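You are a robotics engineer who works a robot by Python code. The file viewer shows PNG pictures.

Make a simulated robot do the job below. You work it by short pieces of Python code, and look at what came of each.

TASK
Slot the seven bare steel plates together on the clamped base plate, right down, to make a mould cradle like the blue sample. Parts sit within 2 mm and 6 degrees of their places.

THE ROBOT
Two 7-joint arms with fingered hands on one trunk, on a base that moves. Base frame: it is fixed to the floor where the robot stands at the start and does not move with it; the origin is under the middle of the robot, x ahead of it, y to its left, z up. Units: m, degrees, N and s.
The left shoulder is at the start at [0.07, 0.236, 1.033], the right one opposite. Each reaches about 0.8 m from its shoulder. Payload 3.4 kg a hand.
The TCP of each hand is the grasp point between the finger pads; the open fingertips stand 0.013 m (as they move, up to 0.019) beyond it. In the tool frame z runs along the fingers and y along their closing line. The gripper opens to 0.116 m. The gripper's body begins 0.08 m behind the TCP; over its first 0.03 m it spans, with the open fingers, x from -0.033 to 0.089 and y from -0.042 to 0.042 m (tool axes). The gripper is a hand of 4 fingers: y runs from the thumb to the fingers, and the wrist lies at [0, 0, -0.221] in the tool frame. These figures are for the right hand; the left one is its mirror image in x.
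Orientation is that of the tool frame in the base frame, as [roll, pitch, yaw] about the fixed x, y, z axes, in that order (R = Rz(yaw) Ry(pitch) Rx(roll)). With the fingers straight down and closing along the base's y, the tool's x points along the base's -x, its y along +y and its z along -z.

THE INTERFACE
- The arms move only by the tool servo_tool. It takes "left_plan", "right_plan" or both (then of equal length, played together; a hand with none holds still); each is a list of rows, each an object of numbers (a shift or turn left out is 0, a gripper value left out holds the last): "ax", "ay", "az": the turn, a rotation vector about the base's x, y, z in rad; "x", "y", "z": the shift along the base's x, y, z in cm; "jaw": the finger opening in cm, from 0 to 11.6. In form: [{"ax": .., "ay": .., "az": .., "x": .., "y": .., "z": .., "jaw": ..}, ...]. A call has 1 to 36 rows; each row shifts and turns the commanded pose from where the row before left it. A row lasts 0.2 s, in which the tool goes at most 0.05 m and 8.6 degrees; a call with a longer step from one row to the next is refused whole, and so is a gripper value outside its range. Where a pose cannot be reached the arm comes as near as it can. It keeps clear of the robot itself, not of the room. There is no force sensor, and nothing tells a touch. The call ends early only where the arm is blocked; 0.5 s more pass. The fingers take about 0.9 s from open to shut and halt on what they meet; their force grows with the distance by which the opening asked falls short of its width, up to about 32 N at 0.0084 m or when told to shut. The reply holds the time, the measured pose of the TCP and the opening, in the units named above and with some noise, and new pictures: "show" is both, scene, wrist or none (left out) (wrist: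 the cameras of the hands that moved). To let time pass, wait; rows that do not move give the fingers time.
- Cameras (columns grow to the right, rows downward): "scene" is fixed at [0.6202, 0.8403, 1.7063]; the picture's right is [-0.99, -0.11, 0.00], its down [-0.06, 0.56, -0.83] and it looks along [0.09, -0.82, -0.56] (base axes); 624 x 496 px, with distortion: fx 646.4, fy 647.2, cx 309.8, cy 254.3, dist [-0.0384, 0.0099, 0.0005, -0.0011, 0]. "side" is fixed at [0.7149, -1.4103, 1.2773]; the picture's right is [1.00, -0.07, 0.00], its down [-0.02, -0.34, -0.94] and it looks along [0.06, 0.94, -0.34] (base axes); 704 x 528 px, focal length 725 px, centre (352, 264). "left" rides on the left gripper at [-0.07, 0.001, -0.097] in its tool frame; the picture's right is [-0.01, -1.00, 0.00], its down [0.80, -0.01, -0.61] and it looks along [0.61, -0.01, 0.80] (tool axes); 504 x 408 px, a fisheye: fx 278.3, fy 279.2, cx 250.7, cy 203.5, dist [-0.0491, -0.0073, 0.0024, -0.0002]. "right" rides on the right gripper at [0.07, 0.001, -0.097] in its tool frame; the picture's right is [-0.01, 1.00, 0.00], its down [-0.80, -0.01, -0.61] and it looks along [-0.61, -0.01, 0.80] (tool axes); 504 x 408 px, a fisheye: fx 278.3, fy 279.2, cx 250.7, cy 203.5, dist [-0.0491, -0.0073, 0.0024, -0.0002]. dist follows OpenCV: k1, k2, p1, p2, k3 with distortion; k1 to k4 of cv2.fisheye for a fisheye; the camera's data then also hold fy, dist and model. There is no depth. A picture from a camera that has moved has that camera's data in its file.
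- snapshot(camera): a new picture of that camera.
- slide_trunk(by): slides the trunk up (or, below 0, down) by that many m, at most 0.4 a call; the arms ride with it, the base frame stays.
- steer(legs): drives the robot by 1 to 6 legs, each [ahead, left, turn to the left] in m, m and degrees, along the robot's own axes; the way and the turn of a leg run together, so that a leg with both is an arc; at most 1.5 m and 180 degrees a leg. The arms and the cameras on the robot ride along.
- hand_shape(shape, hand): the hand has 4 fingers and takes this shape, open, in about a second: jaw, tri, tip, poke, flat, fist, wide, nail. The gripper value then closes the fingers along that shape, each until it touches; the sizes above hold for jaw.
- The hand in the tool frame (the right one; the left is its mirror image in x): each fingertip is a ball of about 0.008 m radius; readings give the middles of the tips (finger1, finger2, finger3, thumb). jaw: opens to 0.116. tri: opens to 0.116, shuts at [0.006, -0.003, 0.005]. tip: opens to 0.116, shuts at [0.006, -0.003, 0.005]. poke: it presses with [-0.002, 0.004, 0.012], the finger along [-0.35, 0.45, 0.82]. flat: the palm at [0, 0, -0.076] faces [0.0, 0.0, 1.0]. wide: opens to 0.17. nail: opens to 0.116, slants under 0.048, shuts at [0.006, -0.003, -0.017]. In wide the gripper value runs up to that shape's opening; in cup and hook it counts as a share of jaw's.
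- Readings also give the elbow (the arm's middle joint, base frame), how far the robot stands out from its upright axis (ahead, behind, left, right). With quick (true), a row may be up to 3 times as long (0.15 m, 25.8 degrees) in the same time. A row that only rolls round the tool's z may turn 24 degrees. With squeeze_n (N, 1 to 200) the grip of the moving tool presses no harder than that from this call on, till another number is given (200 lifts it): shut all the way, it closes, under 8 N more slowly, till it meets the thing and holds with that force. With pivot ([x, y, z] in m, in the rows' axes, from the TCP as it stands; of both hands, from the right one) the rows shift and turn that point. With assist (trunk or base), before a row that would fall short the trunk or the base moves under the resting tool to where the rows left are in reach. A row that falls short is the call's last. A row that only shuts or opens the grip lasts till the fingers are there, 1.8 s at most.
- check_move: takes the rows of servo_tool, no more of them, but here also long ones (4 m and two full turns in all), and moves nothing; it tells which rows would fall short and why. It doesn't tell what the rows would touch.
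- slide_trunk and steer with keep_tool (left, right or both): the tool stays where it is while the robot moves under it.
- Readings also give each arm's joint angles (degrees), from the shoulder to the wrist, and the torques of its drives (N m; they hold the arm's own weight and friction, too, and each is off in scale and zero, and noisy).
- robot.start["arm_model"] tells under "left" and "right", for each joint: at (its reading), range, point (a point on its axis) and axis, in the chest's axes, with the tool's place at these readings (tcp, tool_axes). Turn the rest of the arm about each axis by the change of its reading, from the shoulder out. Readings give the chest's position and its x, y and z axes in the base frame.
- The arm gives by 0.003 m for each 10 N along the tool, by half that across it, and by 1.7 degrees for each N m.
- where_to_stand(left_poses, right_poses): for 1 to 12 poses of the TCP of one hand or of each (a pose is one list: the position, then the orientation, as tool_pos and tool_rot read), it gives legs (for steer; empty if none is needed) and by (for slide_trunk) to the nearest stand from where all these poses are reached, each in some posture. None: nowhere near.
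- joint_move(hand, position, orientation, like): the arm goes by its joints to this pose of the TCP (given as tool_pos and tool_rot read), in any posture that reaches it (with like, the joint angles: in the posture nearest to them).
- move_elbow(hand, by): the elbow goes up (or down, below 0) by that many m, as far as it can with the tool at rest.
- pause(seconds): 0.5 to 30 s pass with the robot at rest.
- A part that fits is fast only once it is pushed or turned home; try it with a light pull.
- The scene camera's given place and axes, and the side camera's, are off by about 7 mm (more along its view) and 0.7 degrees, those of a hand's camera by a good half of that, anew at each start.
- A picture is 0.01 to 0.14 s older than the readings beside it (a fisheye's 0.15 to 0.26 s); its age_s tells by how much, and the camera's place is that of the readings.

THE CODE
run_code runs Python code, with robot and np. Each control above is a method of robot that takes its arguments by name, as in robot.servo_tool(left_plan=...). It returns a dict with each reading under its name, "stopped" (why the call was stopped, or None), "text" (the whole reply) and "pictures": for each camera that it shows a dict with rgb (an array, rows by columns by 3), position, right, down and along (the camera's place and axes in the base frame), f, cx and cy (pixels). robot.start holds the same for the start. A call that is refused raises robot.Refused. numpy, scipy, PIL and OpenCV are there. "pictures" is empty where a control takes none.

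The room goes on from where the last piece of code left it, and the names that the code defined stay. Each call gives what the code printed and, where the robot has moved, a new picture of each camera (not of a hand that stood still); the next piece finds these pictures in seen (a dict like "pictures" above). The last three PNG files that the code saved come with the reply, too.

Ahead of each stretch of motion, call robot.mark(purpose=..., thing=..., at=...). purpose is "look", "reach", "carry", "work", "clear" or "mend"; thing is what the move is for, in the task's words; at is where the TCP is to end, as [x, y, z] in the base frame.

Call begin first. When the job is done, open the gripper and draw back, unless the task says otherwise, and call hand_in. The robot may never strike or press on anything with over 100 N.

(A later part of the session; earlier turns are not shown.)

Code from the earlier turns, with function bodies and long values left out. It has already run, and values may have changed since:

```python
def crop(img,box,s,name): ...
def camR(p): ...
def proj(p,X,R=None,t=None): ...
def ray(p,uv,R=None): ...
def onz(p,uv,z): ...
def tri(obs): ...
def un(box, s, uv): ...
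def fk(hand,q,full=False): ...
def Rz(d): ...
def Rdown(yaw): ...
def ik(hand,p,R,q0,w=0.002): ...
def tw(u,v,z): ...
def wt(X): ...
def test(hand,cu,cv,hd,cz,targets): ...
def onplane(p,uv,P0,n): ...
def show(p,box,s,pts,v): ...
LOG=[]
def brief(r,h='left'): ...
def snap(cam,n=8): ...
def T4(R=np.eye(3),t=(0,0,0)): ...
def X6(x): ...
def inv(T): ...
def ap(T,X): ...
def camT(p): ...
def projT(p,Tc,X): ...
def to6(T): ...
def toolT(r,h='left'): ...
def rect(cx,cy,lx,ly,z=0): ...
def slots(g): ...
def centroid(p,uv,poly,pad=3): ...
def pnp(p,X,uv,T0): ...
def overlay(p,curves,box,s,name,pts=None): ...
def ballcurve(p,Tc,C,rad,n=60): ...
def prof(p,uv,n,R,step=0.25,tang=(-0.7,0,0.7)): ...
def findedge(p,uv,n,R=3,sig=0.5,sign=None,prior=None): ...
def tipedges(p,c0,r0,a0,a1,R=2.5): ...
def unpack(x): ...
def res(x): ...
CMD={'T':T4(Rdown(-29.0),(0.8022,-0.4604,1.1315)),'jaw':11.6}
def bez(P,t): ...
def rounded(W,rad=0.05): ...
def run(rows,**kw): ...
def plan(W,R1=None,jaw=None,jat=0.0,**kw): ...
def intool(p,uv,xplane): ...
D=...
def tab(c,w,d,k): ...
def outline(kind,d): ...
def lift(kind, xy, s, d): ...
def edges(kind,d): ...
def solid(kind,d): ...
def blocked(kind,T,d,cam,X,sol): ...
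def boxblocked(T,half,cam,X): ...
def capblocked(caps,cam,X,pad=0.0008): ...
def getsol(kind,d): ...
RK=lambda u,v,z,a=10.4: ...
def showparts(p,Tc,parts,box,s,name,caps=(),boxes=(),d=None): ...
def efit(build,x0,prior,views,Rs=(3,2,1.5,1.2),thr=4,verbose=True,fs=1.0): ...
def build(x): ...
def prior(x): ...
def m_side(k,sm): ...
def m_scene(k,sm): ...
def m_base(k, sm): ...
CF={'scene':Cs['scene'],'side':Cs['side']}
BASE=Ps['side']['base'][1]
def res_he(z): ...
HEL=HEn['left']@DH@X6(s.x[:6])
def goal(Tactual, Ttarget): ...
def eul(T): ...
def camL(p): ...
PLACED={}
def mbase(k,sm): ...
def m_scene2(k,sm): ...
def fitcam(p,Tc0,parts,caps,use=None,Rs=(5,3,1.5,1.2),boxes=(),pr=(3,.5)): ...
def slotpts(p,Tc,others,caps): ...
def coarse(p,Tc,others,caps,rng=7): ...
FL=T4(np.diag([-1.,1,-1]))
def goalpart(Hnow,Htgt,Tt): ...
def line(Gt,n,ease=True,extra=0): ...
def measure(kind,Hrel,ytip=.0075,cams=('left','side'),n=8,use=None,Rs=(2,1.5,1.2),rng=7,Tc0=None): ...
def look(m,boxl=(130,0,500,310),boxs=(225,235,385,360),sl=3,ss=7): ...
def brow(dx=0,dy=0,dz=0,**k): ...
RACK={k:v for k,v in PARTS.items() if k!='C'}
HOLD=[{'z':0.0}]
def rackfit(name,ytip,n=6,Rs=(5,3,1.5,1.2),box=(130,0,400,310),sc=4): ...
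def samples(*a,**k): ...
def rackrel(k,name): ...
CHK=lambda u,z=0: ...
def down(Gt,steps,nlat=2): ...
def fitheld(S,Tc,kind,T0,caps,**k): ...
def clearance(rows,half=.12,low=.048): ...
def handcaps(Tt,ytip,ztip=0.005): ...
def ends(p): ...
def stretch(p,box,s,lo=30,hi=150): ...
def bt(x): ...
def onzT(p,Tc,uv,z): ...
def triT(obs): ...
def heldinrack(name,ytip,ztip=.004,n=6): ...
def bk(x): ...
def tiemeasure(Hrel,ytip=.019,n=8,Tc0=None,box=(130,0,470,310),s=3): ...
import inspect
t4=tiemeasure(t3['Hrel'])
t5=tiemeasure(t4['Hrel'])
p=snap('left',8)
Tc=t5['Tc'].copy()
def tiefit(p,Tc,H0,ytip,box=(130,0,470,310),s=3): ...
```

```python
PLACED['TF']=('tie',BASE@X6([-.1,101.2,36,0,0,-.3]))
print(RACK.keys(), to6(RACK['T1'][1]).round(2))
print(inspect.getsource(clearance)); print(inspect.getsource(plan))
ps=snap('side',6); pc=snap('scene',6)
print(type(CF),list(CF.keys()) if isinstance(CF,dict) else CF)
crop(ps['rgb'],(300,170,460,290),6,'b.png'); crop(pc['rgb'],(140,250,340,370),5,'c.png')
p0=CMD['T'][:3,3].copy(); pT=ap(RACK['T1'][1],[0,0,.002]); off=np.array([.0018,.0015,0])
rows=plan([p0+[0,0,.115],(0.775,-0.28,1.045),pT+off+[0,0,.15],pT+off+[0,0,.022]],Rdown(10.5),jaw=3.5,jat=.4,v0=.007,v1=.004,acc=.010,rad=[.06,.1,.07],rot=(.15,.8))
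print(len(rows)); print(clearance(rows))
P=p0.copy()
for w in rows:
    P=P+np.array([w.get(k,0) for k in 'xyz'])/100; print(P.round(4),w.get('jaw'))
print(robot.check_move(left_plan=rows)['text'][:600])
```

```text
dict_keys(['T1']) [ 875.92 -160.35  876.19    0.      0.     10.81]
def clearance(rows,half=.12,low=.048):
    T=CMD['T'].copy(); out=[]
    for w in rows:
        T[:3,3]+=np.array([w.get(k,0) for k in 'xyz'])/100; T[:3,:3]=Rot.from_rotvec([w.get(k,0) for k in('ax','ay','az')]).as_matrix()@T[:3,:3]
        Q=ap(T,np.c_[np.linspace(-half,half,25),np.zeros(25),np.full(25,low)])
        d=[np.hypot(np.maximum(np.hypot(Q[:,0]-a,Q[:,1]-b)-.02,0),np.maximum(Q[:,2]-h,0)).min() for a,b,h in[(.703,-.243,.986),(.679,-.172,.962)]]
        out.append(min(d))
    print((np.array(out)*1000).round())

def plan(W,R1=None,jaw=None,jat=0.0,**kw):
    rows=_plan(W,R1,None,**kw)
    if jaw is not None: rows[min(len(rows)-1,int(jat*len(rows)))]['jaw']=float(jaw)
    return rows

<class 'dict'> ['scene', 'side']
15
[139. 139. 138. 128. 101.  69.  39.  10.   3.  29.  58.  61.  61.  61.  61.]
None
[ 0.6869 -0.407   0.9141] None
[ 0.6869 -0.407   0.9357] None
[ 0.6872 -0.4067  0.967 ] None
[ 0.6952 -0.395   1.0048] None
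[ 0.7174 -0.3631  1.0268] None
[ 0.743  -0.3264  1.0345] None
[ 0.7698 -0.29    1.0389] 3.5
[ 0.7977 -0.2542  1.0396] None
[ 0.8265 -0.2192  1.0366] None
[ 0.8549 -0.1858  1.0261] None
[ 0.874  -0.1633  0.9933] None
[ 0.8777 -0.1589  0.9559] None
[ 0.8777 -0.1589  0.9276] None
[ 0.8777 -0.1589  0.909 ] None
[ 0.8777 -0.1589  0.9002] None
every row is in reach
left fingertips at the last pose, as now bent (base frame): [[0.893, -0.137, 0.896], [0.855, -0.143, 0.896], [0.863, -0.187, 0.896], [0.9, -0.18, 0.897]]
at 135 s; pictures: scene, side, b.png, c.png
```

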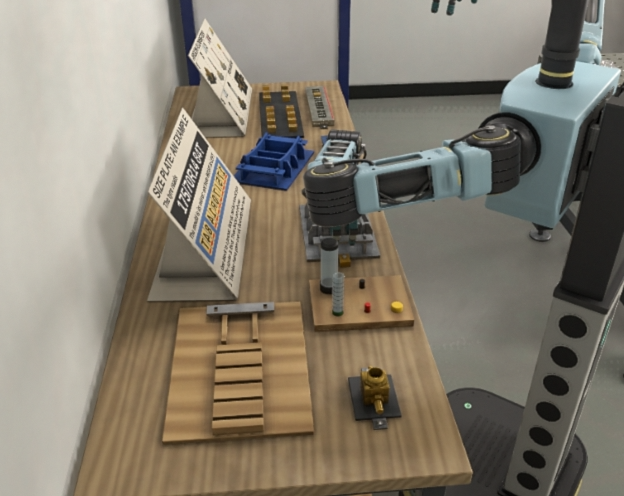

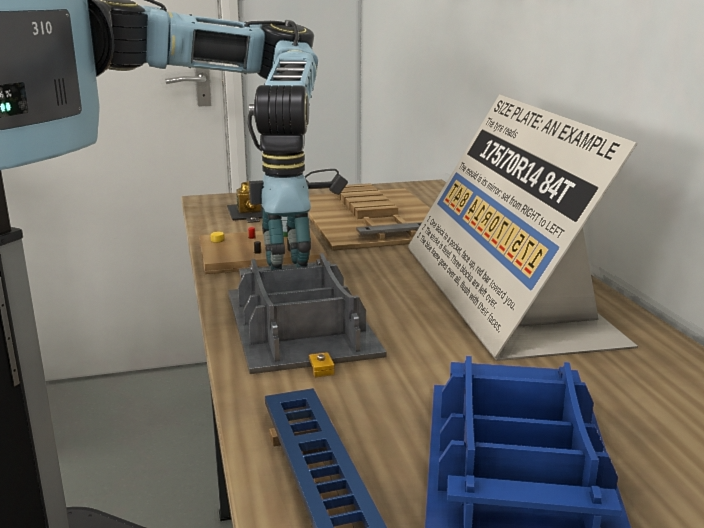

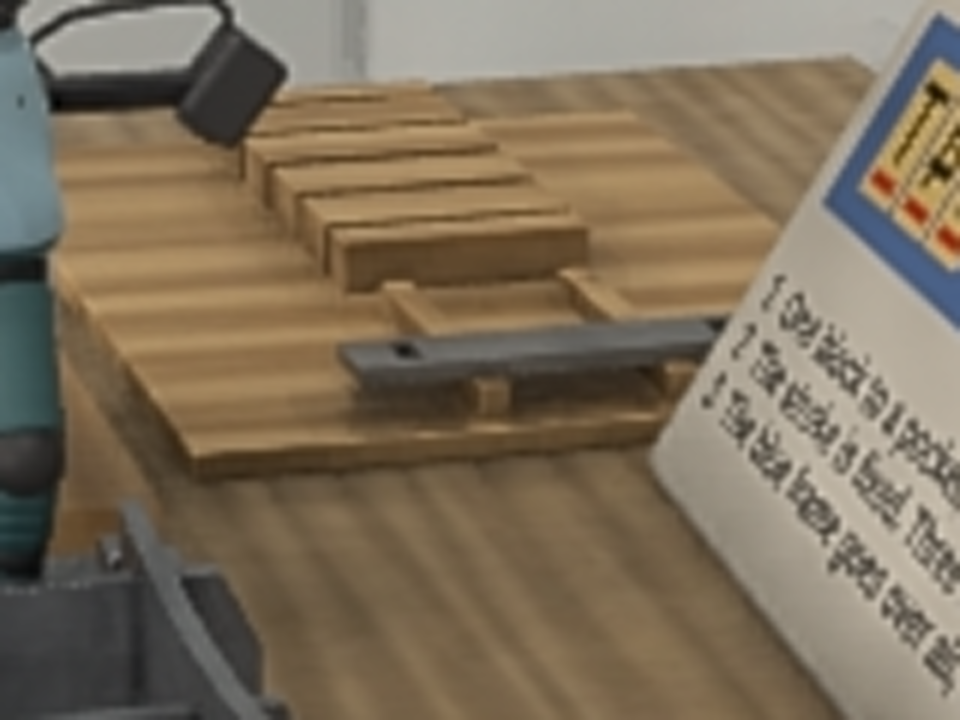

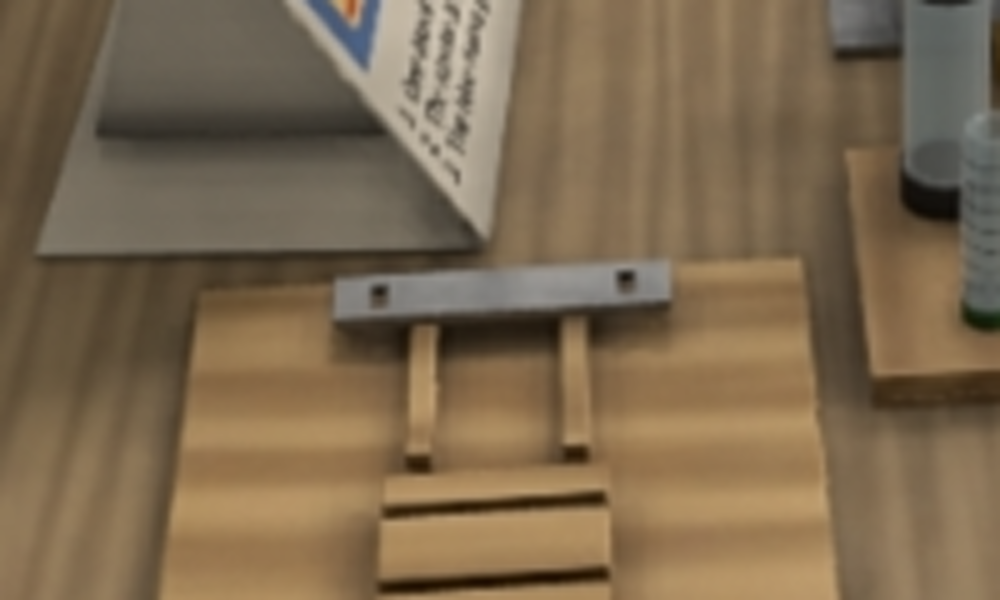

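```python
robot.mark(purpose='reach',thing='second flat steel tie plate',at=[float(v) for v in pT+off])
r=run(rows+HOLD*2)
k1=rackfit('T1',.0255)
```

```text
t 138.2 stopped None pos [0.8777, -0.1608, 0.9] rot [179.9, 0.0, -169.5] w 0.0362
 q [76.0, 76.5, -88.6, 85.6, -92.5, 77.6, -41.2] tau [8.17, 2.73, 6.01, 0.42, -0.19, -0.09, -0.09] chest [0.2498, -0.358, 1.2117] base [0.2475, -0.3557, -29.2]
 meas-cmd mm [-0.  -1.9 -0.2] deg [0.1  0.02 0.  ]
coarse (np.float64(7.298193565484319), np.float64(-0.5), np.float64(1.0))
l/T1:302:0.17
cam [-0.3   0.64 -0.    0.13  0.19 -0.19]
l/T1:302:0.18
part [-0.   -0.01 -0.01  0.39  0.01 -0.01] tool in part frame [ 1.4   0.48 25.72 -0.32 -0.08 -0.04] cmd-actual [ 0.5  0.9 -1.7]
at 138 s; pictures: scene, left, side, a.png
```

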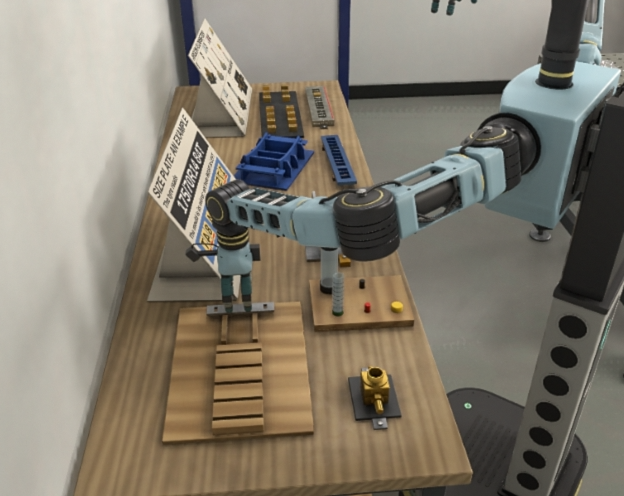

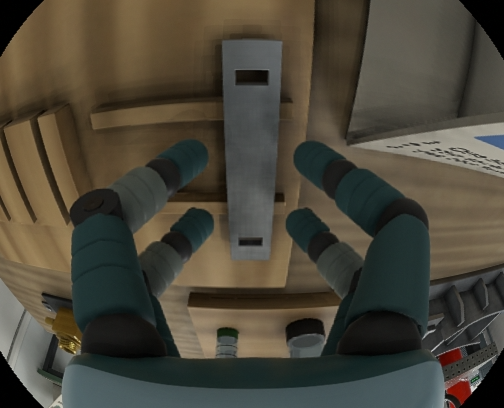

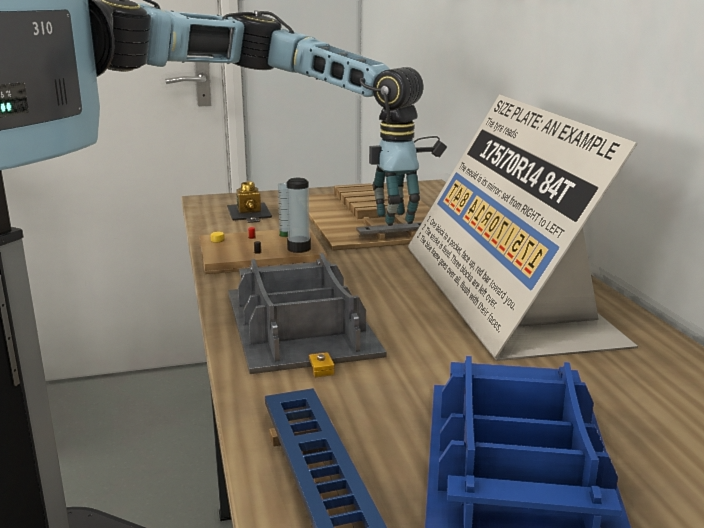

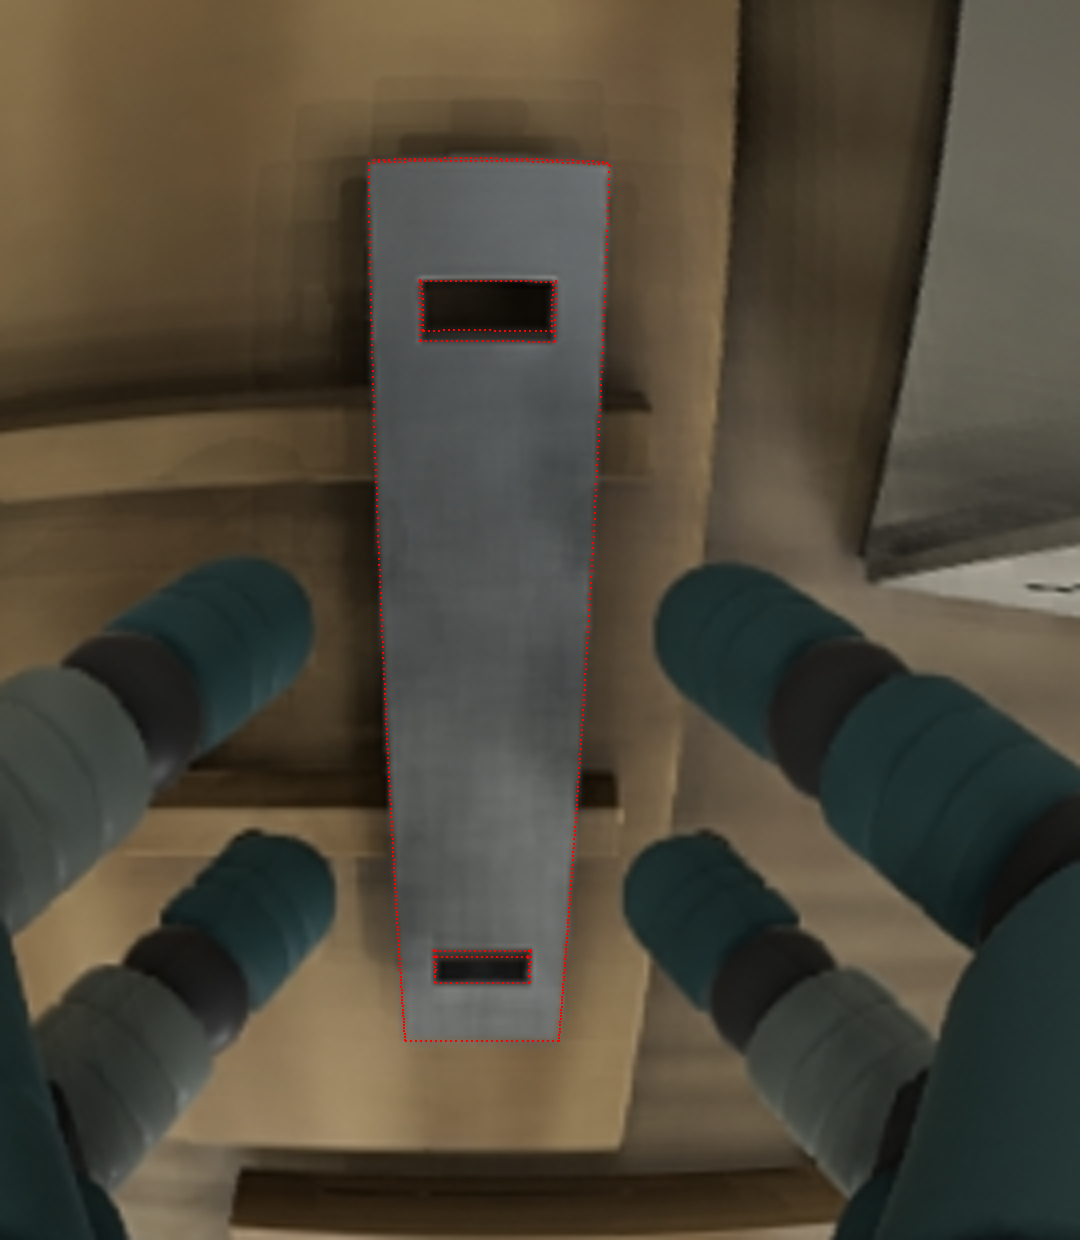

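```python
Tg=k1['H']@X6([.8,.2,2.4,0,0,0])@FL
Tg[:3,:3]=k1['Tt'][:3,:3]
G=goal(k1['Tt'],Tg)
rows=down(G,[8,8,5,2.5]); rows[0]['jaw']=3.15
r=run(rows+HOLD*3)
k2=rackfit('T1',.024)
ps=snap('side',8); crop(ps['rgb'],(215,240,400,385),6,'b.png')
```

```text
t 140.1 stopped None pos [0.879, -0.1617, 0.8771] rot [179.8, 0.0, -169.5] w 0.0321
 q [73.5, 75.2, -89.5, 84.0, -92.9, 74.3, -41.3] tau [7.88, 3.44, 5.51, 0.6, -0.11, 0.05, 0.02] chest [0.2497, -0.3582, 1.2117] base [0.2475, -0.3557, -29.2]
 meas-cmd mm [ 1.9 -2.6  0.2] deg [0.2  0.04 0.  ]
coarse (np.float64(7.6263207437271925), np.float64(1.5), np.float64(1.5))
l/T1:366:0.21
cam [-0.08  1.11  0.57  0.47  0.12 -0.16]
l/T1:366:0.20
part [-0.    0.   -0.03 -0.01  0.04 -0.  ] tool in part frame [ 1.1   0.52  1.3   0.18 -0.4  -0.04] cmd-actual [ 0.3  0.6 -0.6]
at 140 s; pictures: scene, left, side, a.png, b.png
```

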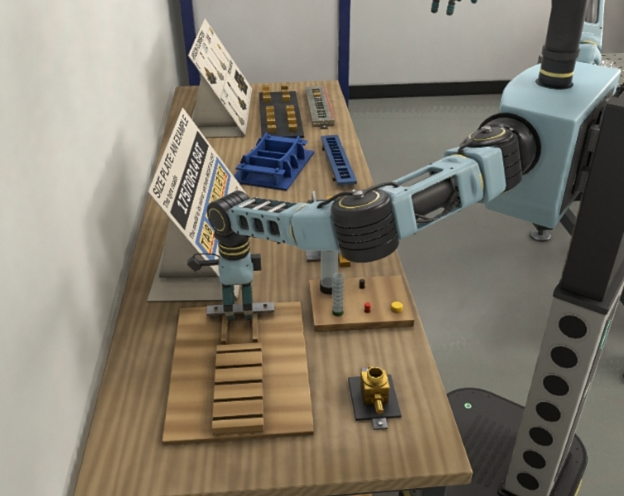

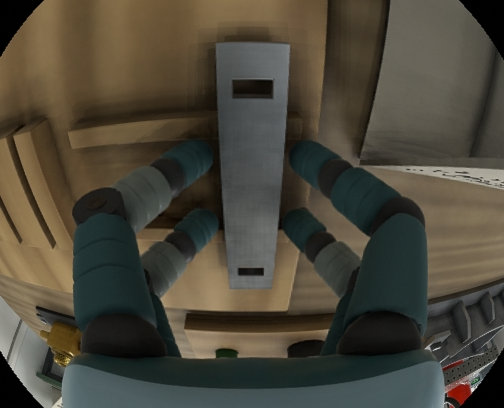

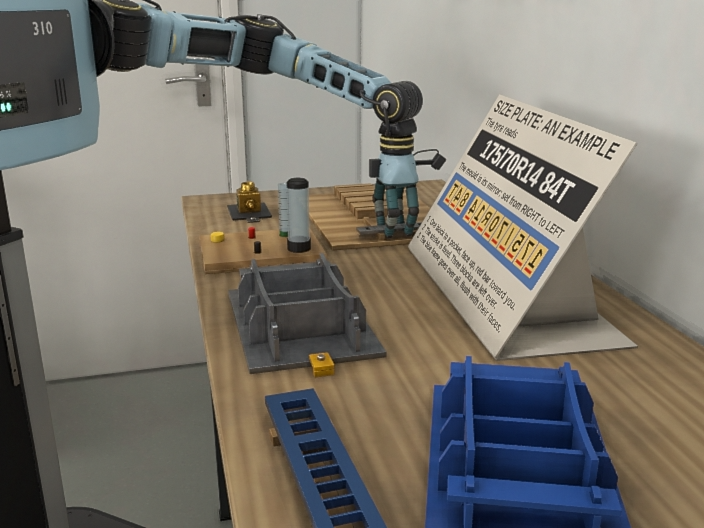

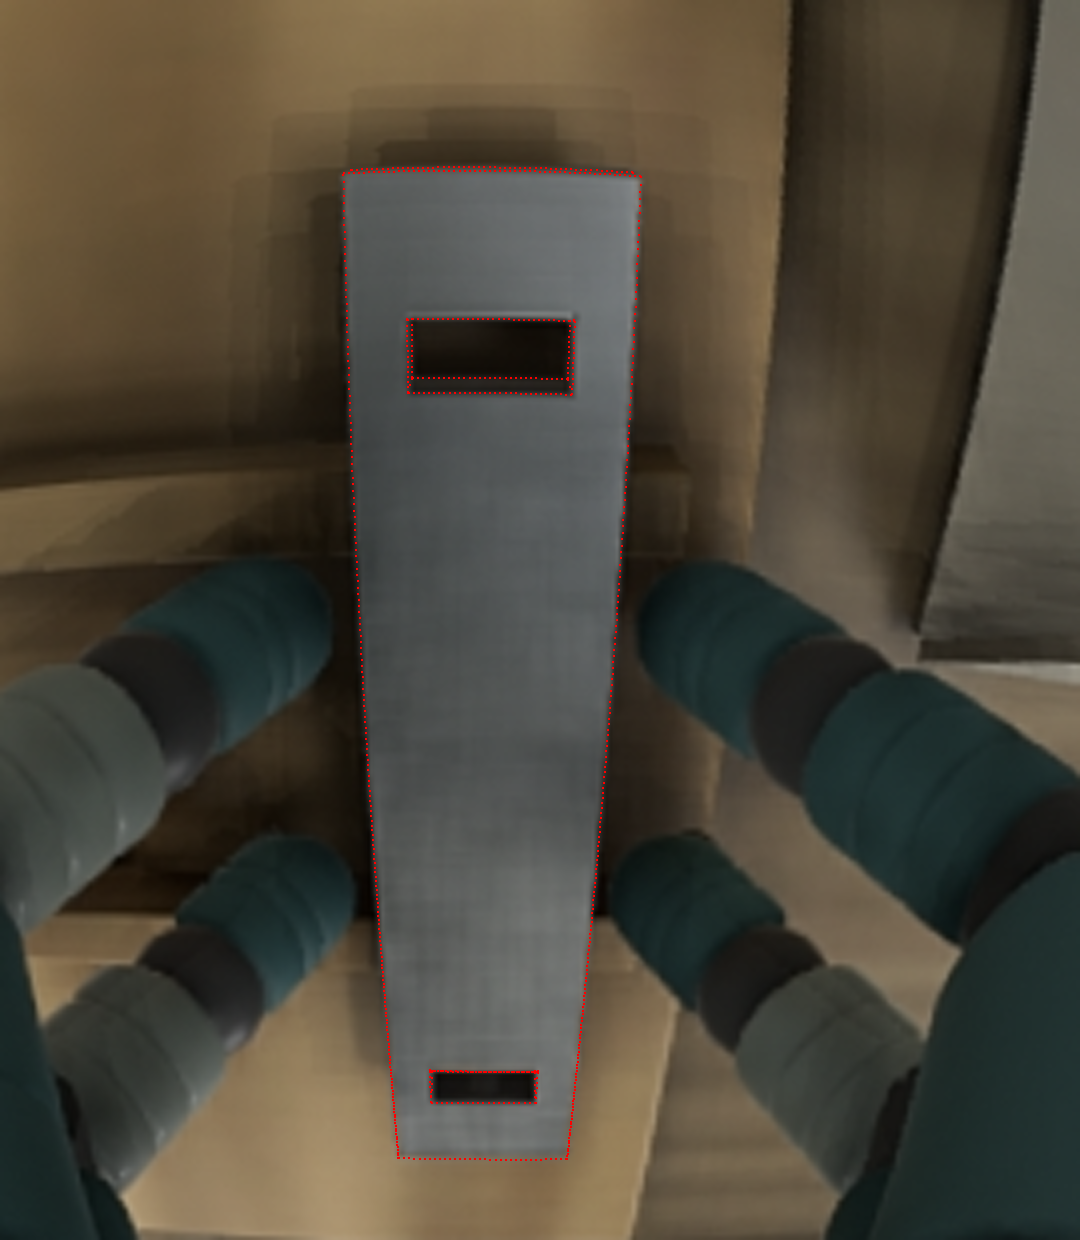

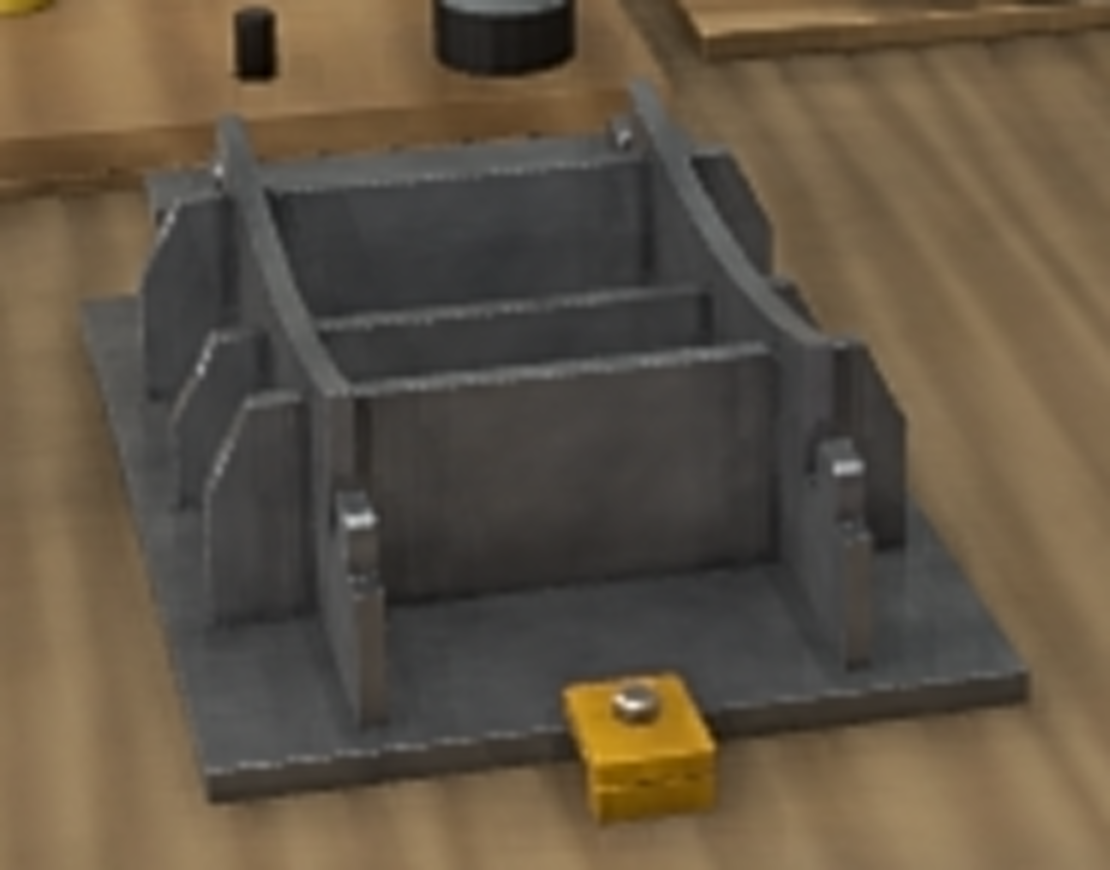

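```python
r=run([{'jaw':0.0}]+HOLD*2,squeeze_n=14)
print(r['left_fingertips'])
HrelT=heldinrack('T1',.019)
p0=CMD['T'][:3,3].copy()
Tg=BASE@X6([1.0,-101-2.7-.8,38.2,0,0,-.75])@FL; tgt=Tg[:3,3].copy(); print(tgt)
rows=plan([p0+[0,0,.14],(0.80,-0.29,1.04),tgt+[0,0,.135],tgt+[0,0,.026]],Tg[:3,:3],v0=.004,v1=.004,acc=.008,rad=[.06,.1,.07])
print(len(rows)); clearance(rows,.07,.013)
P=p0.copy()
for w in rows:
    P=P+np.array([w.get(k,0) for k in 'xyz'])/100; print(P.round(4),(ap(inv(BASE),P)*1000).round(0))
print(robot.check_move(left_plan=rows)['text'][:600])
```

```text
t 141.2 stopped None pos [0.8791, -0.1615, 0.8768] rot [179.8, 0.0, -169.4] w 0.0235
 q [73.5, 75.2, -89.5, 84.0, -92.8, 74.2, -41.3] tau [7.88, 3.53, 6.03, 0.98, -0.15, -0.05, -0.03] chest [0.2499, -0.3581, 1.2117] base [0.2475, -0.3557, -29.2]
 meas-cmd mm [ 2.  -2.4 -0.1] deg [0.2  0.04 0.1 ]
[[-0.0188, 0.0171, 0.0039], [0.0192, 0.0185, 0.004], [0.0189, -0.0182, 0.0046], [-0.0172, -0.018, 0.0044]]
l/T1:320:0.18
tool in part [ 1.23 -0.03  1.56 -0.09 -0.45 -0.01] [0.03 0.02 0.06 0.37 0.05 0.02]
[ 0.7257 -0.606   0.8959]
20
[107. 107. 107. 107. 101.  76.  53.  53.  77. 113. 152. 192. 232. 273. 312. 335. 341. 341. 341. 341.]
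[ 0.8771 -0.1591  0.8846] [235. 305.  27.]
[ 0.8771 -0.1591  0.9001] [235. 305.  42.]
[ 0.8771 -0.1591  0.9232] [235. 305.  66.]
[ 0.8771 -0.1591  0.9541] [235. 305.  96.]
[ 0.8737 -0.1649  0.9916] [230. 300. 134.]
[ 0.8573 -0.1928  1.0207] [209. 276. 163.]
[ 0.835  -0.2308  1.0295] [180. 243. 172.]
[ 0.815  -0.2709  1.0345] [152. 207. 177.]
[ 0.7985 -0.3128  1.0371] [128. 169. 179.]
[ 0.7852 -0.3559  1.0377] [107. 130. 180.]
[ 0.7742 -0.3996  1.0368] [ 88.  89. 179.]
[ 0.7639 -0.4435  1.0356] [ 69.  48. 178.]
[ 0.7536 -0.4874  1.0343] [ 51.   7. 177.]
[ 0.7433 -0.5312  1.033 ] [ 32. -34. 175.]
[ 0.7333 -0.5736  1.0251] [ 15. -74. 167.]
[ 0.7273 -0.5993  0.9981] [  4. -98. 140.]
[ 0.7257 -0.6058  0.9682] [   1. -104.  111.]
[ 0.7257 -0.606   0.9451] [   1. -105.   87.]
[ 0.7257 -0.606   0.9296] [   1. -105.   72.]
[ 0.7257 -0.606   0.9219] [   1. -105.   64.]
every row is in reach
left fingertips at the last pose, as now bent (base frame): [[0.741, -0.588, 0.918], [0.704, -0.594, 0.918], [0.71, -0.63, 0.917], [0.747, -0.624, 0.918]]
at 141 s; pictures: scene, left, side, a.png
```

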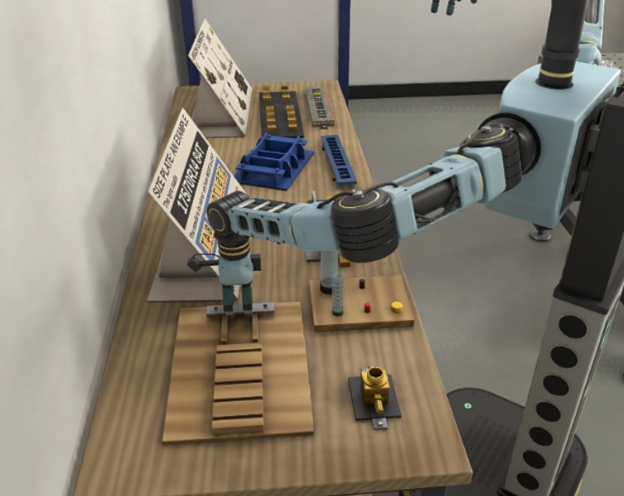

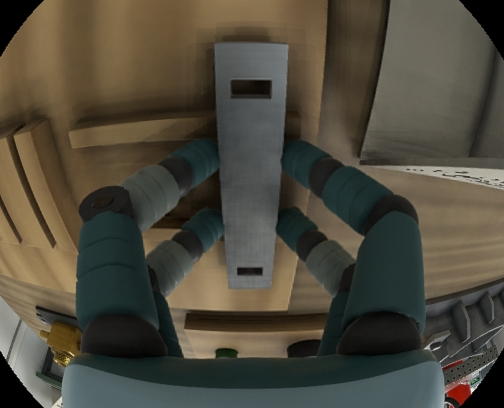

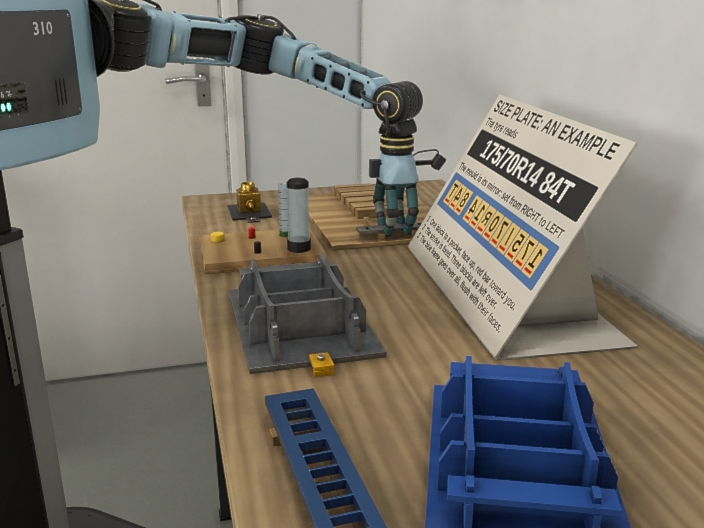

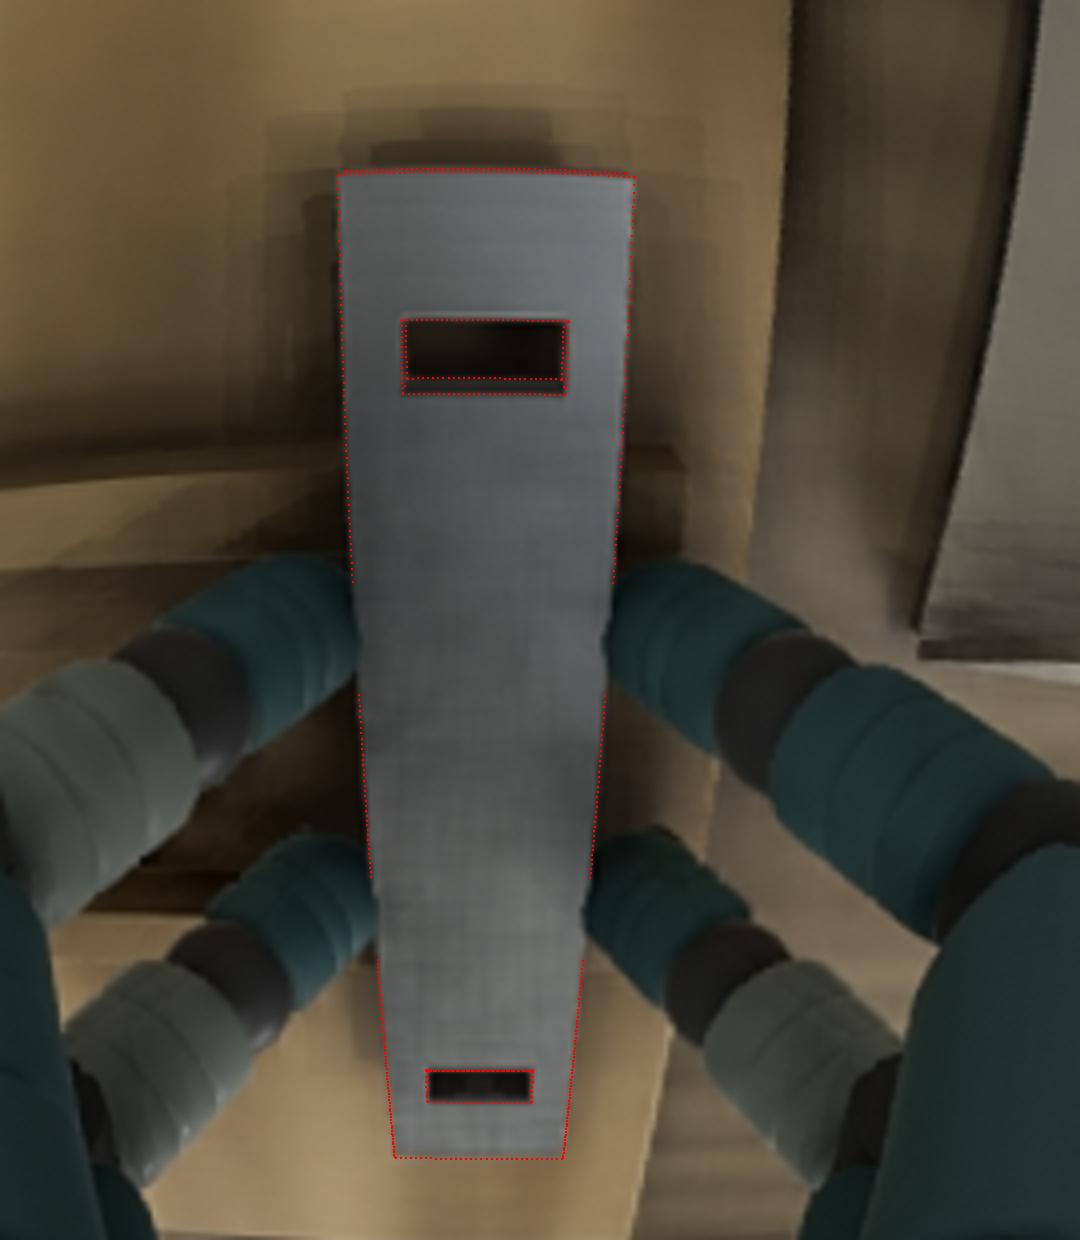

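```python
del RACK['T1']
Tg=BASE@X6([1.3,-101-2.6-.6,38.2,0,0,-.25])@FL; tgt=Tg[:3,3].copy()
rows=plan([p0+[0,0,.14],(0.80,-0.29,1.035),tgt+[0,0,.125],tgt+[0,0,.025]],Tg[:3,:3],v0=.004,v1=.004,acc=.008,rad=[.06,.1,.07])
clearance(rows,.07,.013)
robot.mark(purpose='carry',thing='second flat steel tie plate',at=[float(v) for v in tgt])
r=run(rows+HOLD*3)
u1=tiemeasure(HrelT,box=(30,0,370,310))
```

```text
[107. 107. 107. 107. 102.  77.  52.  50.  72. 108. 147. 186. 226. 267. 306. 331. 340. 341. 341. 341.]
t 146.4 stopped None pos [0.726, -0.609, 0.9209] rot [179.8, 0.1, -169.5] w 0.0227
 q [80.6, 7.5, -88.4, 62.4, -98.6, 86.1, 4.6] tau [14.11, -0.55, 5.51, 1.57, -0.15, -0.06, -0.08] chest [0.2496, -0.3598, 1.2135] base [0.2475, -0.3557, -29.2]
 meas-cmd mm [ 0.1 -3.3  0. ] deg [ 0.21 -0.06 -0.22]
coarse [ 2.66 -1.    0.    0.  ]
l/base:220:0.14 l/C:157:0.20 l/A:183:0.25 l/B:185:0.17 l/K1:280:0.13 l/K2:110:0.26 l/TF:54:0.14 l/h:310:0.24
tool [   0.59 -102.31   63.46   -0.14   -0.33   -0.28] cmd [   1.3  -104.2    63.2     0.      0.     -0.25]
tie [  -0.3  -102.26   62.62   -0.21   -0.18   -0.81] slip [ 0.34  0.02  0.72 -0.16 -0.3  -0.54] cheeks [ 0.25 -0.16 -0.17  0.03  0.02 -0.02  0.04  0.09  0.31 -0.09]
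peg tops in tie frame [[50.59, 1.81, -20.64], [-50.42, 0.64, -19.97]] gap under tie [14.64 13.97]
at 146 s; pictures: scene, left, side, a.png
```

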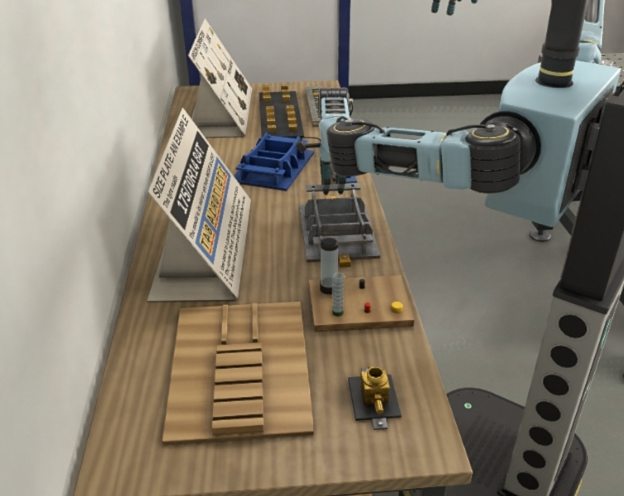

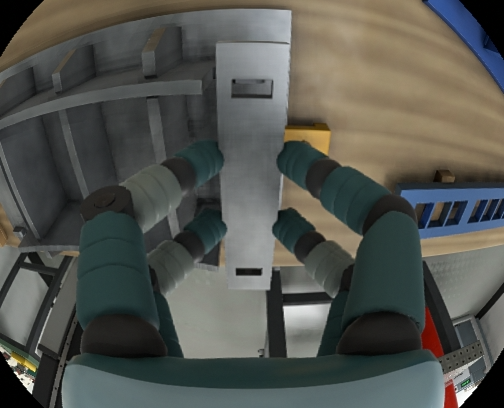

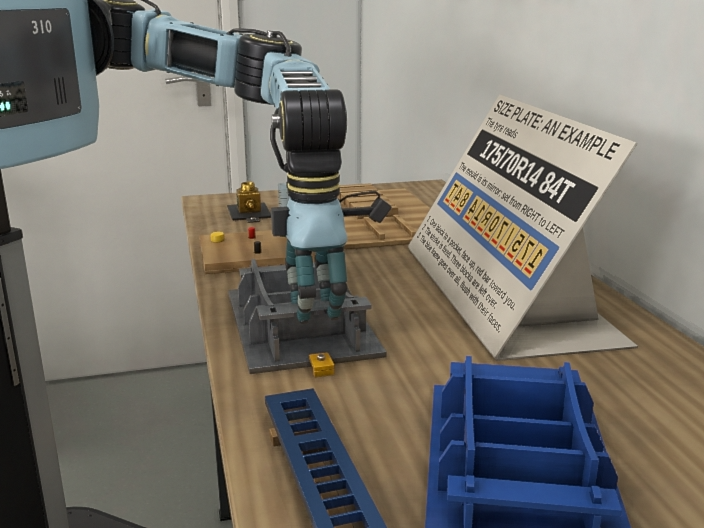

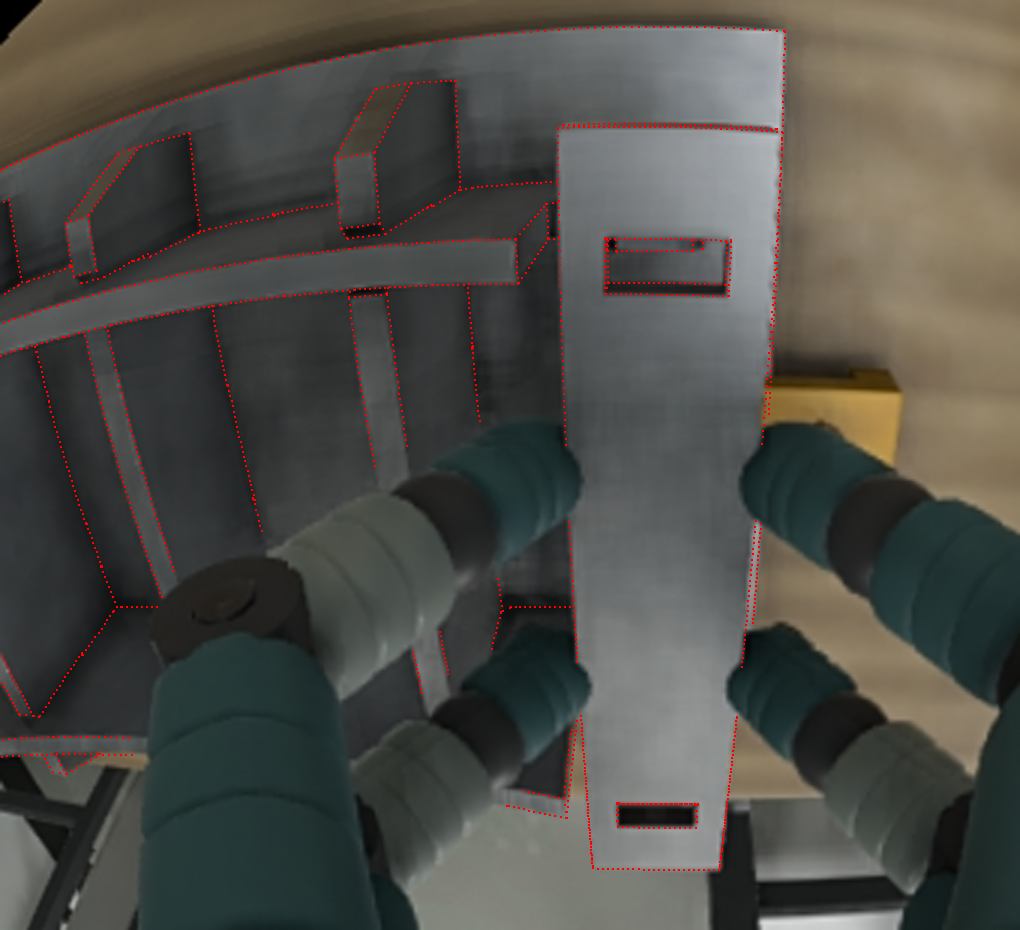

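```python
robot.mark(purpose='work',thing='second flat steel tie plate',at=[float(v) for v in ap(BASE,[0.001,-.101,.043])])
a=np.radians(.6)
r=run([brow(0,.4,-3.5,az=a/2),brow(0,.3,-4,az=a/2),brow(0,0,-2.5),brow(0,0,-1.2)]+HOLD*3)
u2=tiemeasure(u1['Hrel'],box=(30,0,370,310))
ps=snap('side',12); crop(ps['rgb'],(250,285,380,375),8,'b.png')
```

```text
t 148.1 stopped None pos [0.7262, -0.6083, 0.9106] rot [-179.9, 0.0, -168.7] w 0.0227
 q [79.5, 7.8, -88.8, 62.4, -99.2, 84.8, 5.3] tau [14.32, -0.33, 5.92, 1.57, -0.12, 0.0, -0.07] chest [0.2496, -0.3598, 1.2135] base [0.2475, -0.3557, -29.2]
 meas-cmd mm [ 0.4 -3.3  0.9] deg [-0.1  -0.02 -0.02]
coarse [ 2.56  0.    1.   -1.5 ]
l/base:221:0.15 l/C:134:0.21 l/A:194:0.27 l/B:194:0.17 l/K1:310:0.17 l/K2:121:0.22 l/TF:37:0.22 l/h:312:0.26
tool [   1.06 -101.2    52.53   -0.42   -0.26    0.57] cmd [   1.3  -103.5    52.     -0.     -0.      0.35]
tie [  -0.23 -101.11   50.73   -0.86    0.6     0.21] slip [-0.4   0.06 -0.96 -0.37  0.71  0.18] cheeks [ 0.28 -0.11 -0.1   0.04 -0.01 -0.15 -0.11  0.06  0.25 -0.12]
peg tops in tie frame [[50.7, -0.23, -8.0], [-50.47, 0.58, -8.79]] gap under tie [2.   2.79]
at 148 s; pictures: scene, left, side, a.png, b.png
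```

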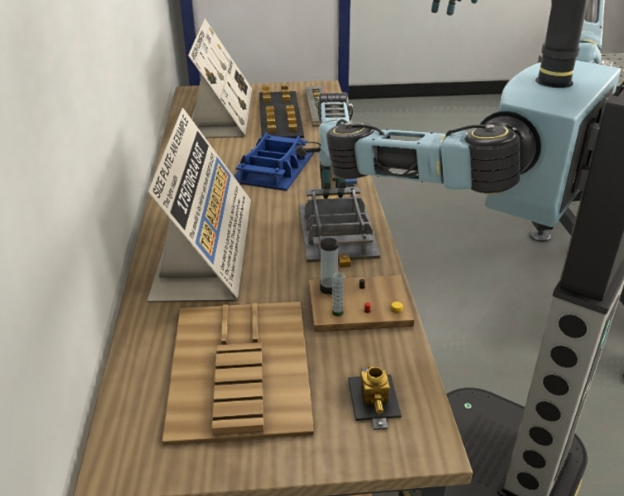

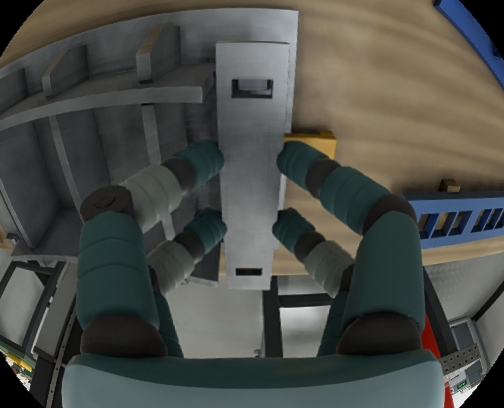

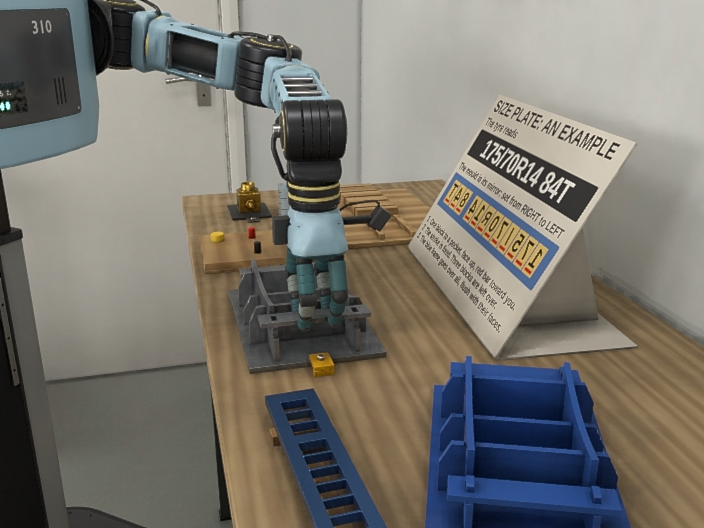

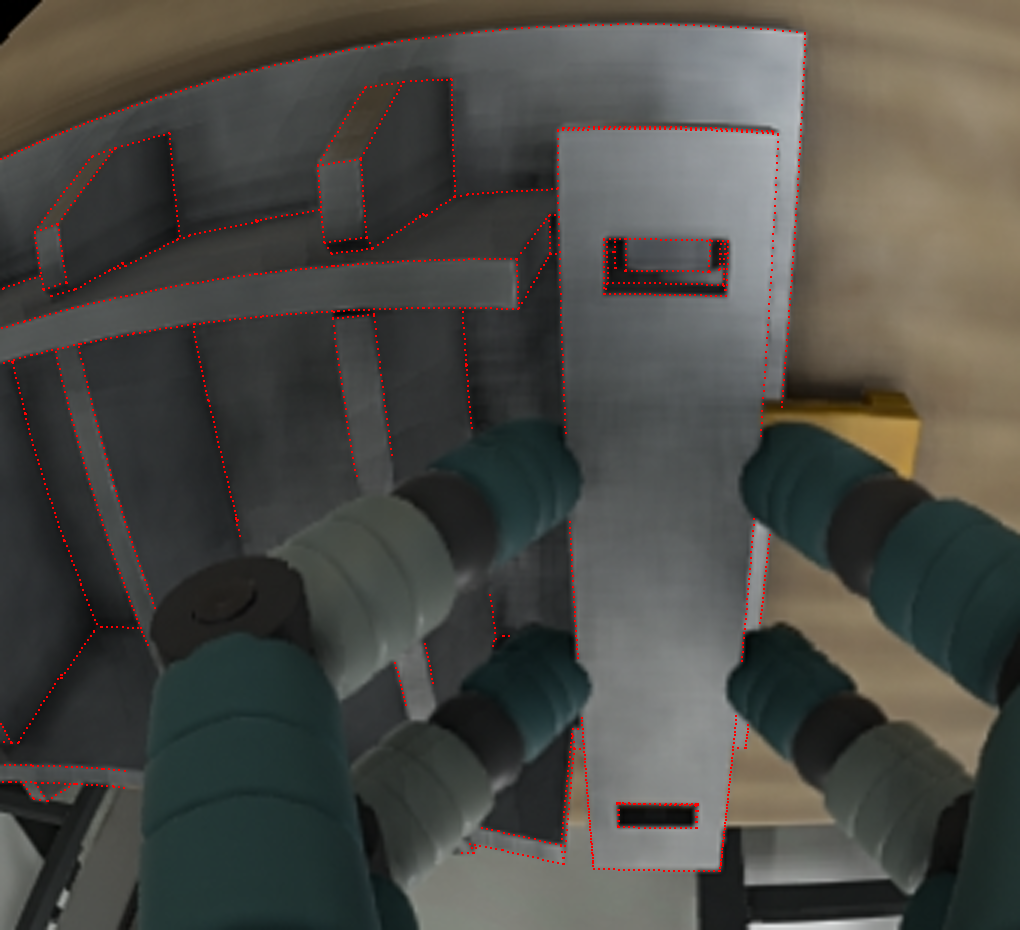

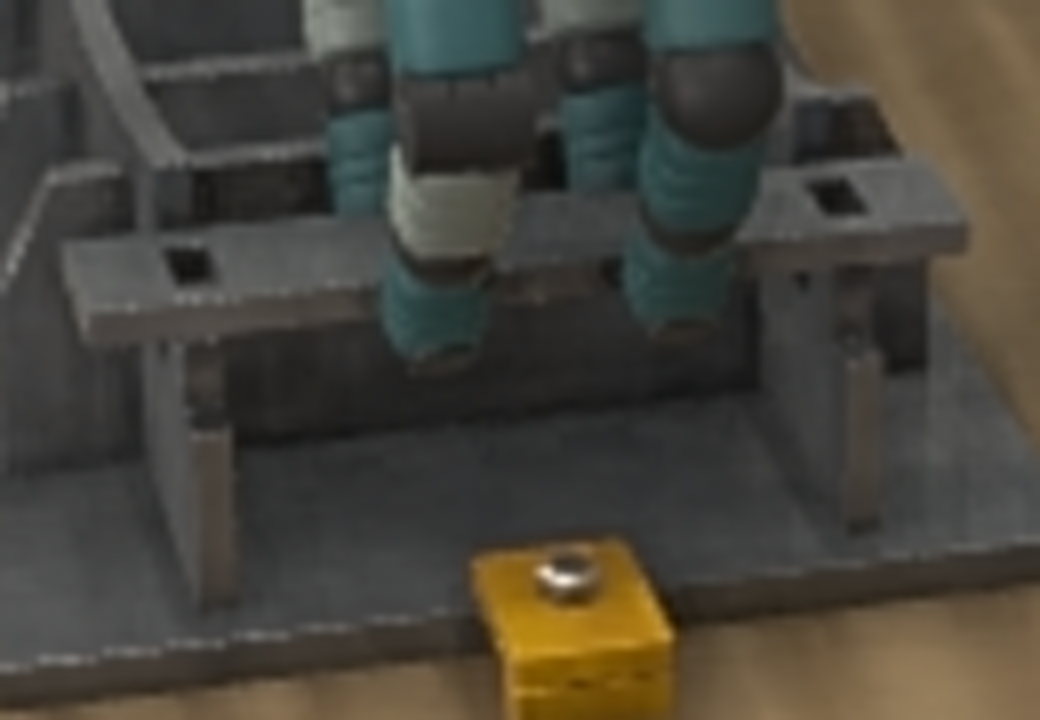

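```python
r=run([brow(.1,0,-1.5),brow(0,0,-1.5),brow(0,0,-1.3)]+HOLD*3)
u3=tiemeasure(u2['Hrel'],box=(30,0,370,310))
ps=snap('side',12); crop(ps['rgb'],(250,285,380,375),8,'b.png')
```

```text
t 149.4 stopped None pos [0.7266, -0.6076, 0.9071] rot [180.0, 0.0, -168.6] w 0.0228
 q [79.2, 7.6, -89.0, 62.0, -99.4, 84.4, 5.1] tau [14.56, -0.48, 5.9, 1.29, -0.15, 0.02, -0.02] chest [0.2496, -0.3598, 1.2135] base [0.2475, -0.3557, -29.2]
 meas-cmd mm [ 0.7 -2.6  1.7] deg [0.   0.   0.08]
coarse [ 2.68 -0.5   1.    0.  ]
l/base:215:0.15 l/C:116:0.15 l/A:197:0.25 l/B:197:0.17 l/K1:303:0.16 l/K2:129:0.25 l/TF:32:0.53 l/h:304:0.25
tool [   1.33 -101.25   48.28   -0.37   -0.24    0.57] cmd [   1.4  -103.5    47.7    -0.     -0.      0.35]
tie [   0.06 -101.26   46.53   -0.4     0.39    0.29] slip [ 0.02 -0.1   0.06  0.41 -0.24  0.08] cheeks [ 0.24 -0.11 -0.5   0.17  0.    0.03 -0.12  0.19  0.14 -0.19]
peg tops in tie frame [[50.27, -0.2, -4.39], [-50.89, 0.52, -4.29]] gap under tie [-1.61 -1.71]
at 149 s; pictures: scene, left, side, a.png, b.png
```

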